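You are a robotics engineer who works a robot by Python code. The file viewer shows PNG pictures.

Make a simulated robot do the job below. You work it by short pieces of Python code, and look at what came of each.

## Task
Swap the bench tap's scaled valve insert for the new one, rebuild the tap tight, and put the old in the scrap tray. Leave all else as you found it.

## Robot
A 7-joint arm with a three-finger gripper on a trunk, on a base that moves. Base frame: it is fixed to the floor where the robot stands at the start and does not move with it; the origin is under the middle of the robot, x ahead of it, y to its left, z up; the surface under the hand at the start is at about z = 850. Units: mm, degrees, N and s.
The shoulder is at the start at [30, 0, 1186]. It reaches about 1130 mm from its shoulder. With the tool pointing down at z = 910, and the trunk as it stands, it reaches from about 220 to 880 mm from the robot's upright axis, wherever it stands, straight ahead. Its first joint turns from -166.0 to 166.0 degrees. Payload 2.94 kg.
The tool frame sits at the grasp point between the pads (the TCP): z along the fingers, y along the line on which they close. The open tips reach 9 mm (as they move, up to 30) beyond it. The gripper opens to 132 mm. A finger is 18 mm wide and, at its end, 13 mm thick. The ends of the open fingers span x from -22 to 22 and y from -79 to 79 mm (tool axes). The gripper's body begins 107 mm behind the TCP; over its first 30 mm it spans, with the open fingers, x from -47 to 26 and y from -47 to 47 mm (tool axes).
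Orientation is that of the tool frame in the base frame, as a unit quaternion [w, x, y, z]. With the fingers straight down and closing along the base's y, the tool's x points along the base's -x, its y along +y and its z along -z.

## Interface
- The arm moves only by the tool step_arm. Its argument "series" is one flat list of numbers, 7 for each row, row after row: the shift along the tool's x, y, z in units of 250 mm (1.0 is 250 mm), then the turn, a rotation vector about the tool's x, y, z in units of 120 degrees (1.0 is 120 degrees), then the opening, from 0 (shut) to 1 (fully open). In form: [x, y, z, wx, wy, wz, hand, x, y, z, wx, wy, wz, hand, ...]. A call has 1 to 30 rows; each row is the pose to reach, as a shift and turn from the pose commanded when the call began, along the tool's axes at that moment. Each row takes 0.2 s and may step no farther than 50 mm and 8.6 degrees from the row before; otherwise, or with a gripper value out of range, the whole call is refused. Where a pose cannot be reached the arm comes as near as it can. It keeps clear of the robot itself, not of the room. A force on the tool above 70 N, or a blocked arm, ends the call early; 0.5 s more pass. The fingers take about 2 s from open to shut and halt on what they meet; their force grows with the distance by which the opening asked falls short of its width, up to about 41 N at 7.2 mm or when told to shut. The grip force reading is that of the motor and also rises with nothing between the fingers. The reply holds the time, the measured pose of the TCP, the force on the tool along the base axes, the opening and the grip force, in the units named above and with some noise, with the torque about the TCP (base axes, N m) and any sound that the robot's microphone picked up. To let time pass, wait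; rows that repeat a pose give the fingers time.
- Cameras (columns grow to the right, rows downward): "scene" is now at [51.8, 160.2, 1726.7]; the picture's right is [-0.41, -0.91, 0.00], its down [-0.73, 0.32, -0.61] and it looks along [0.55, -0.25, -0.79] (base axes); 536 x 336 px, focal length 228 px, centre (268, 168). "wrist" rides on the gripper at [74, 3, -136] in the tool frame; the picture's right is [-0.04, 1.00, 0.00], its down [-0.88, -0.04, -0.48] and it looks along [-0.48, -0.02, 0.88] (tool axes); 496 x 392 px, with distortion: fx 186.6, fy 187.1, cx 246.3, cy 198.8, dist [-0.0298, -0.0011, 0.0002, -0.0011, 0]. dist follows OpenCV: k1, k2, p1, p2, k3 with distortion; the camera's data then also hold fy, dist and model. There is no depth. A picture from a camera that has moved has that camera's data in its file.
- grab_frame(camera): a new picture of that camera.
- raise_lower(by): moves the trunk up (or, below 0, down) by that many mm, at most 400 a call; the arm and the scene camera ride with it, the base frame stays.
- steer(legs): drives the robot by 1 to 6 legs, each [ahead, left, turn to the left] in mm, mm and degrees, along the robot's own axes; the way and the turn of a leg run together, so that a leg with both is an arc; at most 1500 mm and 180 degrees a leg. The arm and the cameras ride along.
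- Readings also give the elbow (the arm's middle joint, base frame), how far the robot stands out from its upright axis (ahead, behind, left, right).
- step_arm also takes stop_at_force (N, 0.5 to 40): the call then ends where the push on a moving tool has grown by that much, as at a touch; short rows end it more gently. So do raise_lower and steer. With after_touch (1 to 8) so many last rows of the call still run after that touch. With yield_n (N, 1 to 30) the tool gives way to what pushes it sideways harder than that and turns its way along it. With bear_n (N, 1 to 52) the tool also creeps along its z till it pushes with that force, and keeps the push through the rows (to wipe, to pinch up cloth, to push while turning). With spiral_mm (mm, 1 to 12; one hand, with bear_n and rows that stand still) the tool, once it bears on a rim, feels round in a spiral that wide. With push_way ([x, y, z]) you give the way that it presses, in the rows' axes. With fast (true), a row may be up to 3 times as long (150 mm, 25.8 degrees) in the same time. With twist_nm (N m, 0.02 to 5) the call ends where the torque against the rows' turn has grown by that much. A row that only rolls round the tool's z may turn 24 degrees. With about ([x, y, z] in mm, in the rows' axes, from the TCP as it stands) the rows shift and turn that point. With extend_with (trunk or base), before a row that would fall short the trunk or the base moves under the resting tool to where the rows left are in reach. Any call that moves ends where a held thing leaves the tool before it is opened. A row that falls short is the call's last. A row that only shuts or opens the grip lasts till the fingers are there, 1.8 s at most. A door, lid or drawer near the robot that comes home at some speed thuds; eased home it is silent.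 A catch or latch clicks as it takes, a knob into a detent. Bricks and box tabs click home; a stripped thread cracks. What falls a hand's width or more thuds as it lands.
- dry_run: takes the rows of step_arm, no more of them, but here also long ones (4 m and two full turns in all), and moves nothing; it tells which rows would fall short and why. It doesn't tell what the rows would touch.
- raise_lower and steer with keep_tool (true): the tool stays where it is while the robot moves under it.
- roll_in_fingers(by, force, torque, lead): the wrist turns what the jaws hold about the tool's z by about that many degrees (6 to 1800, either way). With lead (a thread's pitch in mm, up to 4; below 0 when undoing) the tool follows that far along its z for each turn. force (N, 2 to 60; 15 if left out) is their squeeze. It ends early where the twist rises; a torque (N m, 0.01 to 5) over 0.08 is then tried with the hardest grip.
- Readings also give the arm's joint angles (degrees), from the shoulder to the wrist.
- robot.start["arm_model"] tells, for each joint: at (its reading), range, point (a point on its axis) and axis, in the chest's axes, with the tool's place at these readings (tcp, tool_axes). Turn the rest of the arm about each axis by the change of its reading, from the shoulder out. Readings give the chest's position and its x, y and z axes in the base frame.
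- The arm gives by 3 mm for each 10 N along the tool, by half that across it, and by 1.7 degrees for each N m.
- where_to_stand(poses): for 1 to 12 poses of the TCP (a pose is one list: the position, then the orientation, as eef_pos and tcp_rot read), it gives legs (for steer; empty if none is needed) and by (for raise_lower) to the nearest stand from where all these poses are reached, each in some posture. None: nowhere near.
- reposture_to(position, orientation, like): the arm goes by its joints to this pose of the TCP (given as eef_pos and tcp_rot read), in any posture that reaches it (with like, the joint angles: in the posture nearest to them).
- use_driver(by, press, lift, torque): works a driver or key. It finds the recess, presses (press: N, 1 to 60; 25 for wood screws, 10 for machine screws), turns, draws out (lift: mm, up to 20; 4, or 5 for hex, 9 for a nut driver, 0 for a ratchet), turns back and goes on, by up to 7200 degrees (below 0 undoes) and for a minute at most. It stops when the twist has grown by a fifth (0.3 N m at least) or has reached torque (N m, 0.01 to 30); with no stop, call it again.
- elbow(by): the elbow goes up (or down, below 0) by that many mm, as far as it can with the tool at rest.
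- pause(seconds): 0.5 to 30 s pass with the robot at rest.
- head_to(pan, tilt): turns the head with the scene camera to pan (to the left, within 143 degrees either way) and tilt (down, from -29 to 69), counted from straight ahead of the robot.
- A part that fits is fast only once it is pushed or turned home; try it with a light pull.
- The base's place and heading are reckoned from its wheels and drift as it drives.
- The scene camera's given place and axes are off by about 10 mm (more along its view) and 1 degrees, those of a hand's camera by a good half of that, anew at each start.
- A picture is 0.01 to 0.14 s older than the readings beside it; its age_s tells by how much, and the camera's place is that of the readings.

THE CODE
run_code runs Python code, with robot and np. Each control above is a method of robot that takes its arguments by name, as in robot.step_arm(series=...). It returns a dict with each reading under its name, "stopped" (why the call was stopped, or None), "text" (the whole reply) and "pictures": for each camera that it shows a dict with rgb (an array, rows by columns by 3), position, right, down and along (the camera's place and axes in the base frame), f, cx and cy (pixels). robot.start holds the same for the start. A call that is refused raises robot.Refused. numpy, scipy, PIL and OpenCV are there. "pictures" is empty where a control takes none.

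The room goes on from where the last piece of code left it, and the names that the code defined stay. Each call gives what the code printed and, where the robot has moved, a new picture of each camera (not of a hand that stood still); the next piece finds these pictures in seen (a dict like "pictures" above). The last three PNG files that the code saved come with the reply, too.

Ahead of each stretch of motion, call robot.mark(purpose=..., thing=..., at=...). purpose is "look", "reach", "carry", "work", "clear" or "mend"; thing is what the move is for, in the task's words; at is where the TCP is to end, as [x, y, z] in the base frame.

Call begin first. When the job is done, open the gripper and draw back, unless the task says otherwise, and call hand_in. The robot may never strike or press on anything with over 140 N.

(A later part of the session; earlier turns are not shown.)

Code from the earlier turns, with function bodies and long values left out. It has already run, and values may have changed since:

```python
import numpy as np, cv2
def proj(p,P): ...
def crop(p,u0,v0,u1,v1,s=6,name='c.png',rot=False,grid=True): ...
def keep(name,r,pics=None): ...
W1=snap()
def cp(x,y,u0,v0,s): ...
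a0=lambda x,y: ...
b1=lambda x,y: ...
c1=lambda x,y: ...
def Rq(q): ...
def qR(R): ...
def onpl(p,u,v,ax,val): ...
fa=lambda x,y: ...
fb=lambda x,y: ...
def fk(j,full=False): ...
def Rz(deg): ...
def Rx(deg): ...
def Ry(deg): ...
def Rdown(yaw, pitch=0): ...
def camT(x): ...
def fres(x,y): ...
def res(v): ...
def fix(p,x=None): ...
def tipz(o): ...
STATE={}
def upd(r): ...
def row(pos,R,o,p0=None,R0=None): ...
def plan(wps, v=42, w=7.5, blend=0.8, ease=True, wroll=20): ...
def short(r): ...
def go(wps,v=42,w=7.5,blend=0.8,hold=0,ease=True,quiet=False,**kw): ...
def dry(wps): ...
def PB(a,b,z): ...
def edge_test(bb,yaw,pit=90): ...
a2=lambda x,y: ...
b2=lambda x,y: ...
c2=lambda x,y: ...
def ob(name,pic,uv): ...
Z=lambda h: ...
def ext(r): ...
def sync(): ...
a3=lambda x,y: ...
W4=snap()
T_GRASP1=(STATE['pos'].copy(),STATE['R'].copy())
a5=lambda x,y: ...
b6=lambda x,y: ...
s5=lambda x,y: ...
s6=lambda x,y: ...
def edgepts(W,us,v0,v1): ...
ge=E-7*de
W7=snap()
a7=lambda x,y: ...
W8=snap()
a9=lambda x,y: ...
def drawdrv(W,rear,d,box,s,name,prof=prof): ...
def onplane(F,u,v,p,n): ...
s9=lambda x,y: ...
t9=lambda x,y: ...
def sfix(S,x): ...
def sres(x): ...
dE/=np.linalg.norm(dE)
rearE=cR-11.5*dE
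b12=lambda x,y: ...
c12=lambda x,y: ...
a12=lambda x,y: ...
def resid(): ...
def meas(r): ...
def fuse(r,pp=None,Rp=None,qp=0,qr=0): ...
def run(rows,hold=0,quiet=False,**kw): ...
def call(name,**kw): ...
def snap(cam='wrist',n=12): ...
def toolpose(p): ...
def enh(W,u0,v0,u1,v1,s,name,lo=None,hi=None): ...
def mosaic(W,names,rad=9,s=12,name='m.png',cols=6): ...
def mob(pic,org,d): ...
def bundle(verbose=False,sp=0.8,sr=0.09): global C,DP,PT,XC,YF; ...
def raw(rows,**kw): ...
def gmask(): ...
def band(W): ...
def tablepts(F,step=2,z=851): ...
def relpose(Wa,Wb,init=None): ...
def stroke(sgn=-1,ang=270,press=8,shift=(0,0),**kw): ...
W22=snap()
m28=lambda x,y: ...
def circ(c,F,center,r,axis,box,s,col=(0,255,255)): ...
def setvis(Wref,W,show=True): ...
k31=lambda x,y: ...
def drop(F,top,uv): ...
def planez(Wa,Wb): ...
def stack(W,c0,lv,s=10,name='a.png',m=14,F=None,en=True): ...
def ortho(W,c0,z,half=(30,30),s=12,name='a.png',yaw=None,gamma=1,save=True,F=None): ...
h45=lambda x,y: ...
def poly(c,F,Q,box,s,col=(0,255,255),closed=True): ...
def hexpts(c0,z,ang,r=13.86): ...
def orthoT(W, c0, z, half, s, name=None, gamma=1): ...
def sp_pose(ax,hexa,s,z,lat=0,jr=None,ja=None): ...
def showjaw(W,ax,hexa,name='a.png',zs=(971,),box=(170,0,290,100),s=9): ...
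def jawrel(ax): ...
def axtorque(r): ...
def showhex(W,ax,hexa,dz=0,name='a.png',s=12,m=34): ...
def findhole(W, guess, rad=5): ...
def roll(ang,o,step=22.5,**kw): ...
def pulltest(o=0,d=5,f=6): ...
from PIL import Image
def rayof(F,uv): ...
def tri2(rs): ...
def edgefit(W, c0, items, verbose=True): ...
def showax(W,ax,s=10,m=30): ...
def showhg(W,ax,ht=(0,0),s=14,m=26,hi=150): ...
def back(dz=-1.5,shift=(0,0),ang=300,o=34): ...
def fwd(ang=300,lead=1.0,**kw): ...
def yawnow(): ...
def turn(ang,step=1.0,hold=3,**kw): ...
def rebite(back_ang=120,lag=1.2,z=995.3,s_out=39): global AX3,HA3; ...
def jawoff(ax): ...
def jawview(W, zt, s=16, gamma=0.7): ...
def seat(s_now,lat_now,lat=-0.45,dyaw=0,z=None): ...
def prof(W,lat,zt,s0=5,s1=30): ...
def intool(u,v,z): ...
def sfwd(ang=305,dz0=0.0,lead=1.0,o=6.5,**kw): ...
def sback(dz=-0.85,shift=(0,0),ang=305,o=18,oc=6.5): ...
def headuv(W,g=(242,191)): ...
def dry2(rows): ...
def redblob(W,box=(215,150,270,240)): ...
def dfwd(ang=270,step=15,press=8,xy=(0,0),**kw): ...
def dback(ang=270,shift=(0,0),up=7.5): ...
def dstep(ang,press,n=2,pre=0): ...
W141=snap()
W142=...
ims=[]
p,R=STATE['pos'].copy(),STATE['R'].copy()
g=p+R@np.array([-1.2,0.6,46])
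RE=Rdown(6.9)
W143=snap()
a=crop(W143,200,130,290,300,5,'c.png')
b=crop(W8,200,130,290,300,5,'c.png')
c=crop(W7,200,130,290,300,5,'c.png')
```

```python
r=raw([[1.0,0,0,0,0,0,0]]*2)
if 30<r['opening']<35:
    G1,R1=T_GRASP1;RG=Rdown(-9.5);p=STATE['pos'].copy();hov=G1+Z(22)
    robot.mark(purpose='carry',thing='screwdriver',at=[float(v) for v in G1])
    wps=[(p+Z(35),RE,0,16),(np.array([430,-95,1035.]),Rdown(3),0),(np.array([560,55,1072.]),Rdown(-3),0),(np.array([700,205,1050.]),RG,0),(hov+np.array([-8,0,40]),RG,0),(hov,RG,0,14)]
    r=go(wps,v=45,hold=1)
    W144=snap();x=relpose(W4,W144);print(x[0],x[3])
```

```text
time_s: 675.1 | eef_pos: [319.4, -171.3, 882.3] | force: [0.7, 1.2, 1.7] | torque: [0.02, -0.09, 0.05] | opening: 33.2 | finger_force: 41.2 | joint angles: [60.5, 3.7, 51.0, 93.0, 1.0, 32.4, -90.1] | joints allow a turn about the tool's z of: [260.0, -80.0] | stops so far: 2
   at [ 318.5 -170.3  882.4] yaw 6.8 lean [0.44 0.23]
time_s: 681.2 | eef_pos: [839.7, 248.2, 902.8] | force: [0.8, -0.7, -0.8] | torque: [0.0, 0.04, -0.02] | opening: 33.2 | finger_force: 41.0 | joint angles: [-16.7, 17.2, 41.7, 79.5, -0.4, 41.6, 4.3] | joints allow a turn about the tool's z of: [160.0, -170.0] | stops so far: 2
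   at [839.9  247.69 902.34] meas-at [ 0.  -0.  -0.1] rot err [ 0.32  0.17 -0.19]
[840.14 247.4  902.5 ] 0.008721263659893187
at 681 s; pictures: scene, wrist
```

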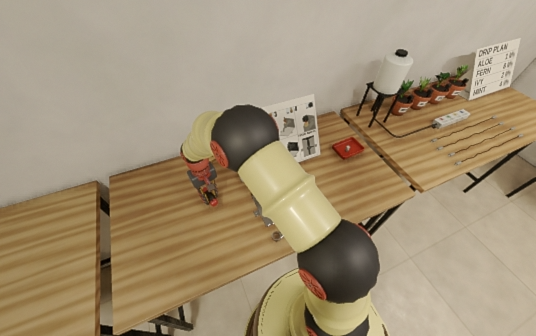

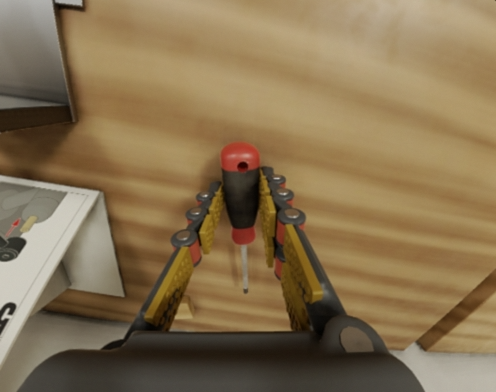

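```python
r=go([(np.r_[G1[:2],889],RG,0,4),(np.r_[G1[:2],879],RG,0,1.5)],ease=False,blend=0,stop_at_force=2.5)
if r['stopped'] and STATE['pos'][2]<887:
    robot.mark(purpose='clear',thing='screwdriver',at=[721,378,1179])
    r=raw([[0,0,0.3,0,0,0,40],[0,0,0.3,0,0,0,48]])
    W145=snap()
    p=STATE['pos'].copy();p1,Rw1=toolpose(W1)
    r=go([(p+Z(45),RG,50,18),(p+np.array([-30,35,150]),Rdown(-14),80),(p1,Rdown(-22),110)],hold=1)
    W146=snap();S9=snap('scene',8)
    Image.fromarray(np.hstack([cv2.resize(W146['rgb'],None,fx=2,fy=2,interpolation=cv2.INTER_CUBIC),cv2.resize(W1['rgb'],None,fx=2,fy=2,interpolation=cv2.INTER_CUBIC)])).save('c.png')
```

```text
time_s: 683.6 | eef_pos: [840.2, 248.9, 884.0] | force: [-0.3, -0.5, 0.0] | torque: [0.02, 0.03, -0.02] | opening: 33.2 | finger_force: 40.5 | joint angles: [-16.6, 18.5, 42.4, 79.2, 0.1, 39.6, 4.3] | joints allow a turn about the tool's z of: [160.0, -170.0] | stops so far: 2 | stopped in row 10: the force on the tool changed by as much as was asked; the commanded pose now lies on the row's line, as far along as the tool got
   at [839.98 248.54 883.88] meas-at [ 0.2 -0.  -0. ] rot err [ 0.07 -0.03  0.15]
time_s: 685.0 | eef_pos: [840.3, 248.4, 883.5] | force: [0.0, 0.0, -0.1] | torque: [0.01, -0.04, 0.01] | opening: 47.5 | finger_force: 0.0 | joint angles: [-16.6, 18.6, 42.4, 79.1, 0.0, 39.7, 4.4] | joints allow a turn about the tool's z of: [160.0, -170.0] | stops so far: 2
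   at [839.9 248.  882.6] yaw -9.8 lean [-0.17 -0.09]
time_s: 688.3 | eef_pos: [720.3, 375.4, 1182.3] | force: [0.5, 0.4, 0.8] | torque: [-0.03, -0.02, -0.02] | opening: 109.2 | finger_force: 0.0 | joint angles: [-30.6, -10.9, 30.4, 93.8, 0.3, 66.2, 30.2] | joints allow a turn about the tool's z of: [140.0, -200.0] | stops so far: 2
   at [ 720.63  376.39 1181.32] meas-at [-0.  -0.1  0.1] rot err [-0.26 -0.07 -0.22]
at 688 s; pictures: scene, wrist, c.png
```

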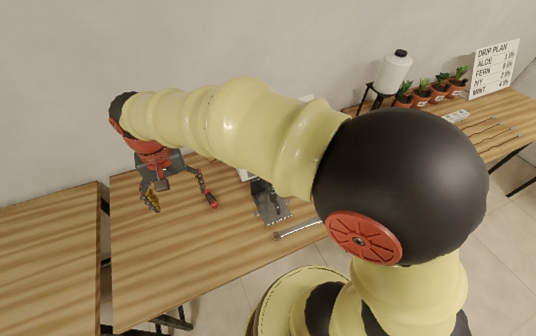

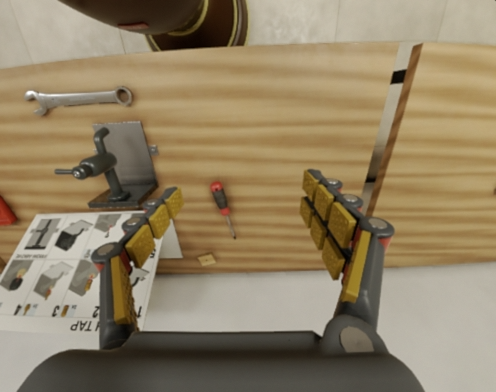

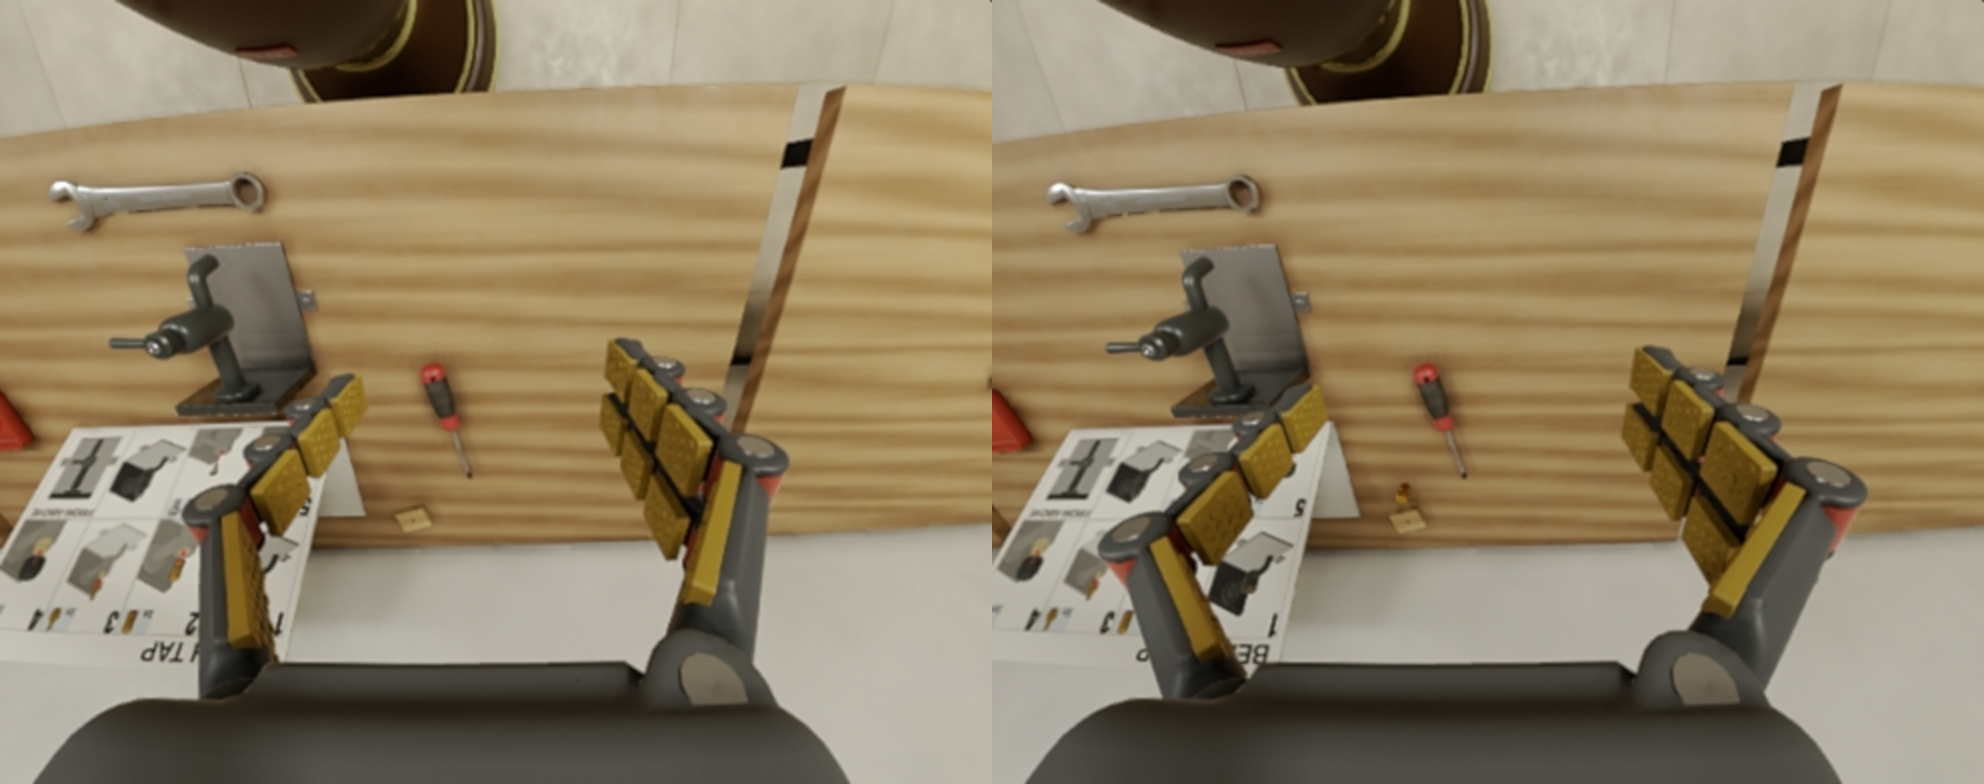

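```python
Wf=snap(n=24);x=setvis(W1,Wf);Wf['tool']=(x[0],x[1])
def rect(W,s=6):
    F=fix(W);c0=np.array([635.,86,975]);ea=Rz(-21.3)@[1.,0,0];ez=np.array([0,0,1.])
    ii,jj=np.mgrid[-70*s:70*s,-50*s:50*s];X=c0-ii[...,None]/s*ez+jj[...,None]/s*ea
    uv=proj(F,X.reshape(-1,3)).reshape(ii.shape+(2,)).astype(np.float32)
    im=np.clip(cv2.remap(W['f32'].astype(np.float32),uv[...,0],uv[...,1],cv2.INTER_CUBIC)*1.3,0,255).astype(np.uint8).copy()
    for z in (963,987,1007): cv2.line(im,(0,(70+975-z)*s),(60,(70+975-z)*s),(0,255,0),1)
    return im
a=enh(Wf,45,135,125,200,9,'a.png',lo=0,hi=190);b=enh(W1,47,137,127,202,9,'a.png',lo=0,hi=190)
Image.fromarray(np.hstack([a,b])).save('a.png')
Image.fromarray(np.hstack([rect(Wf),rect(W1)])).save('b.png')
crop(W142,25,255,145,345,7,'c.png');
```

```text
vis [ 720.13  378.3  1181.44] n 9259 res 0.0269
at 688 s; pictures: a.png, b.png, c.png
```

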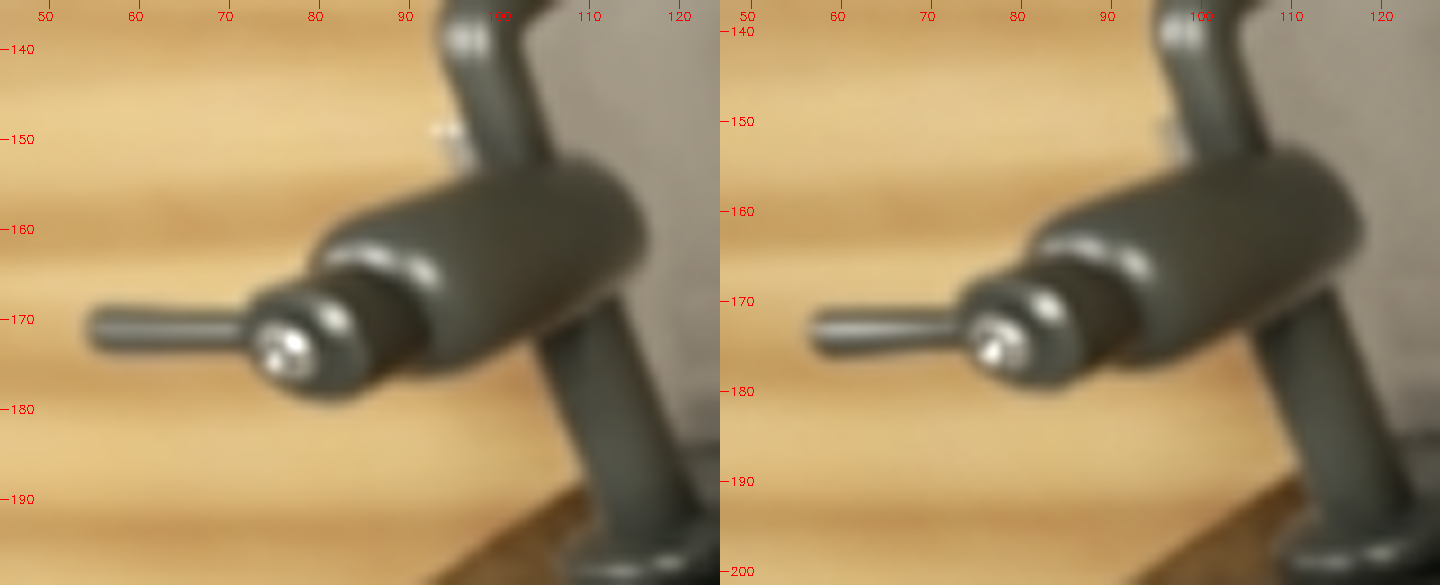

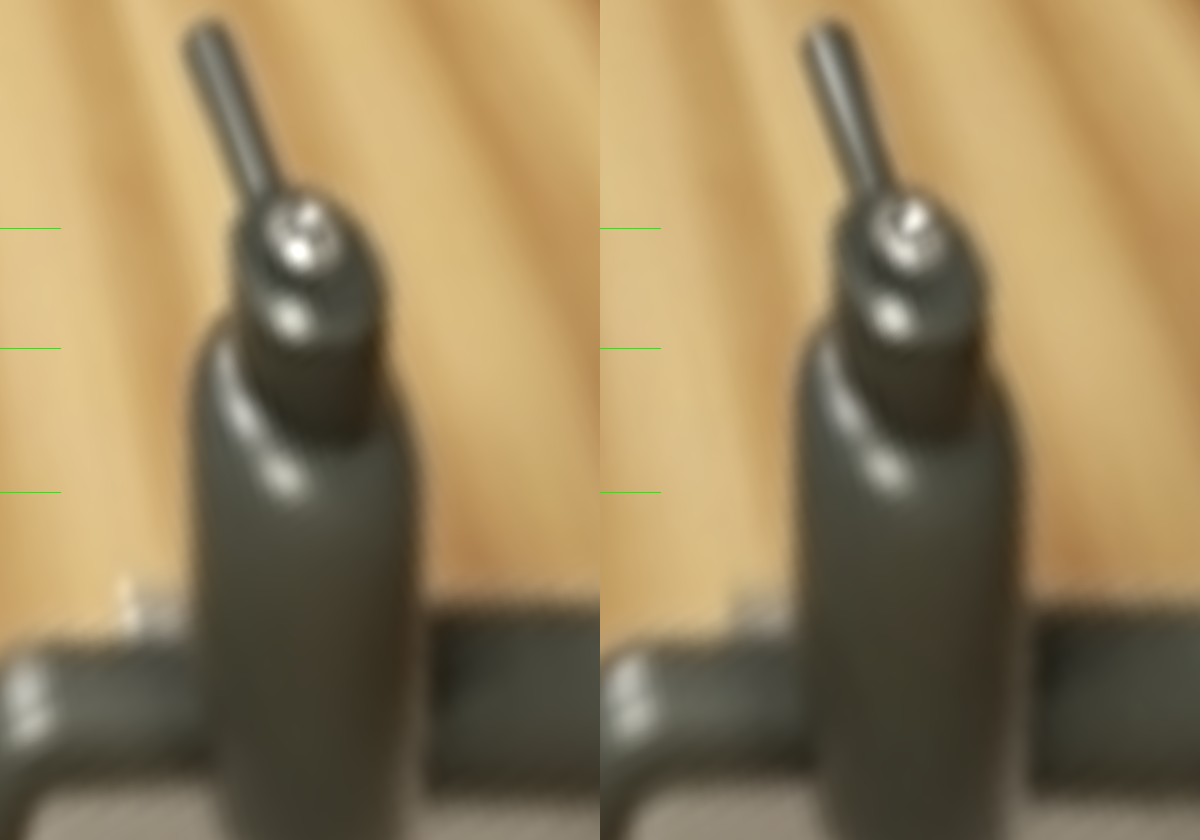

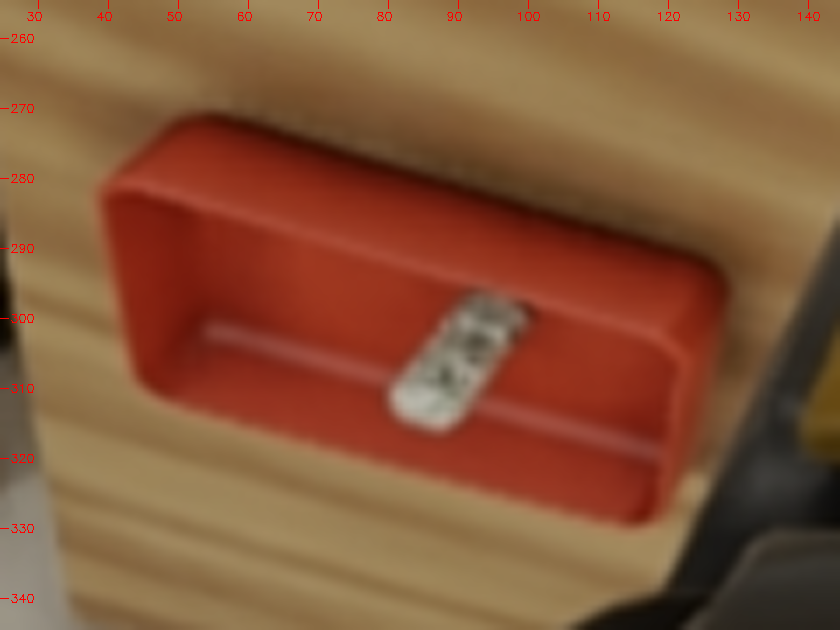

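Request:
hand_in()

```text
Handed in.
```

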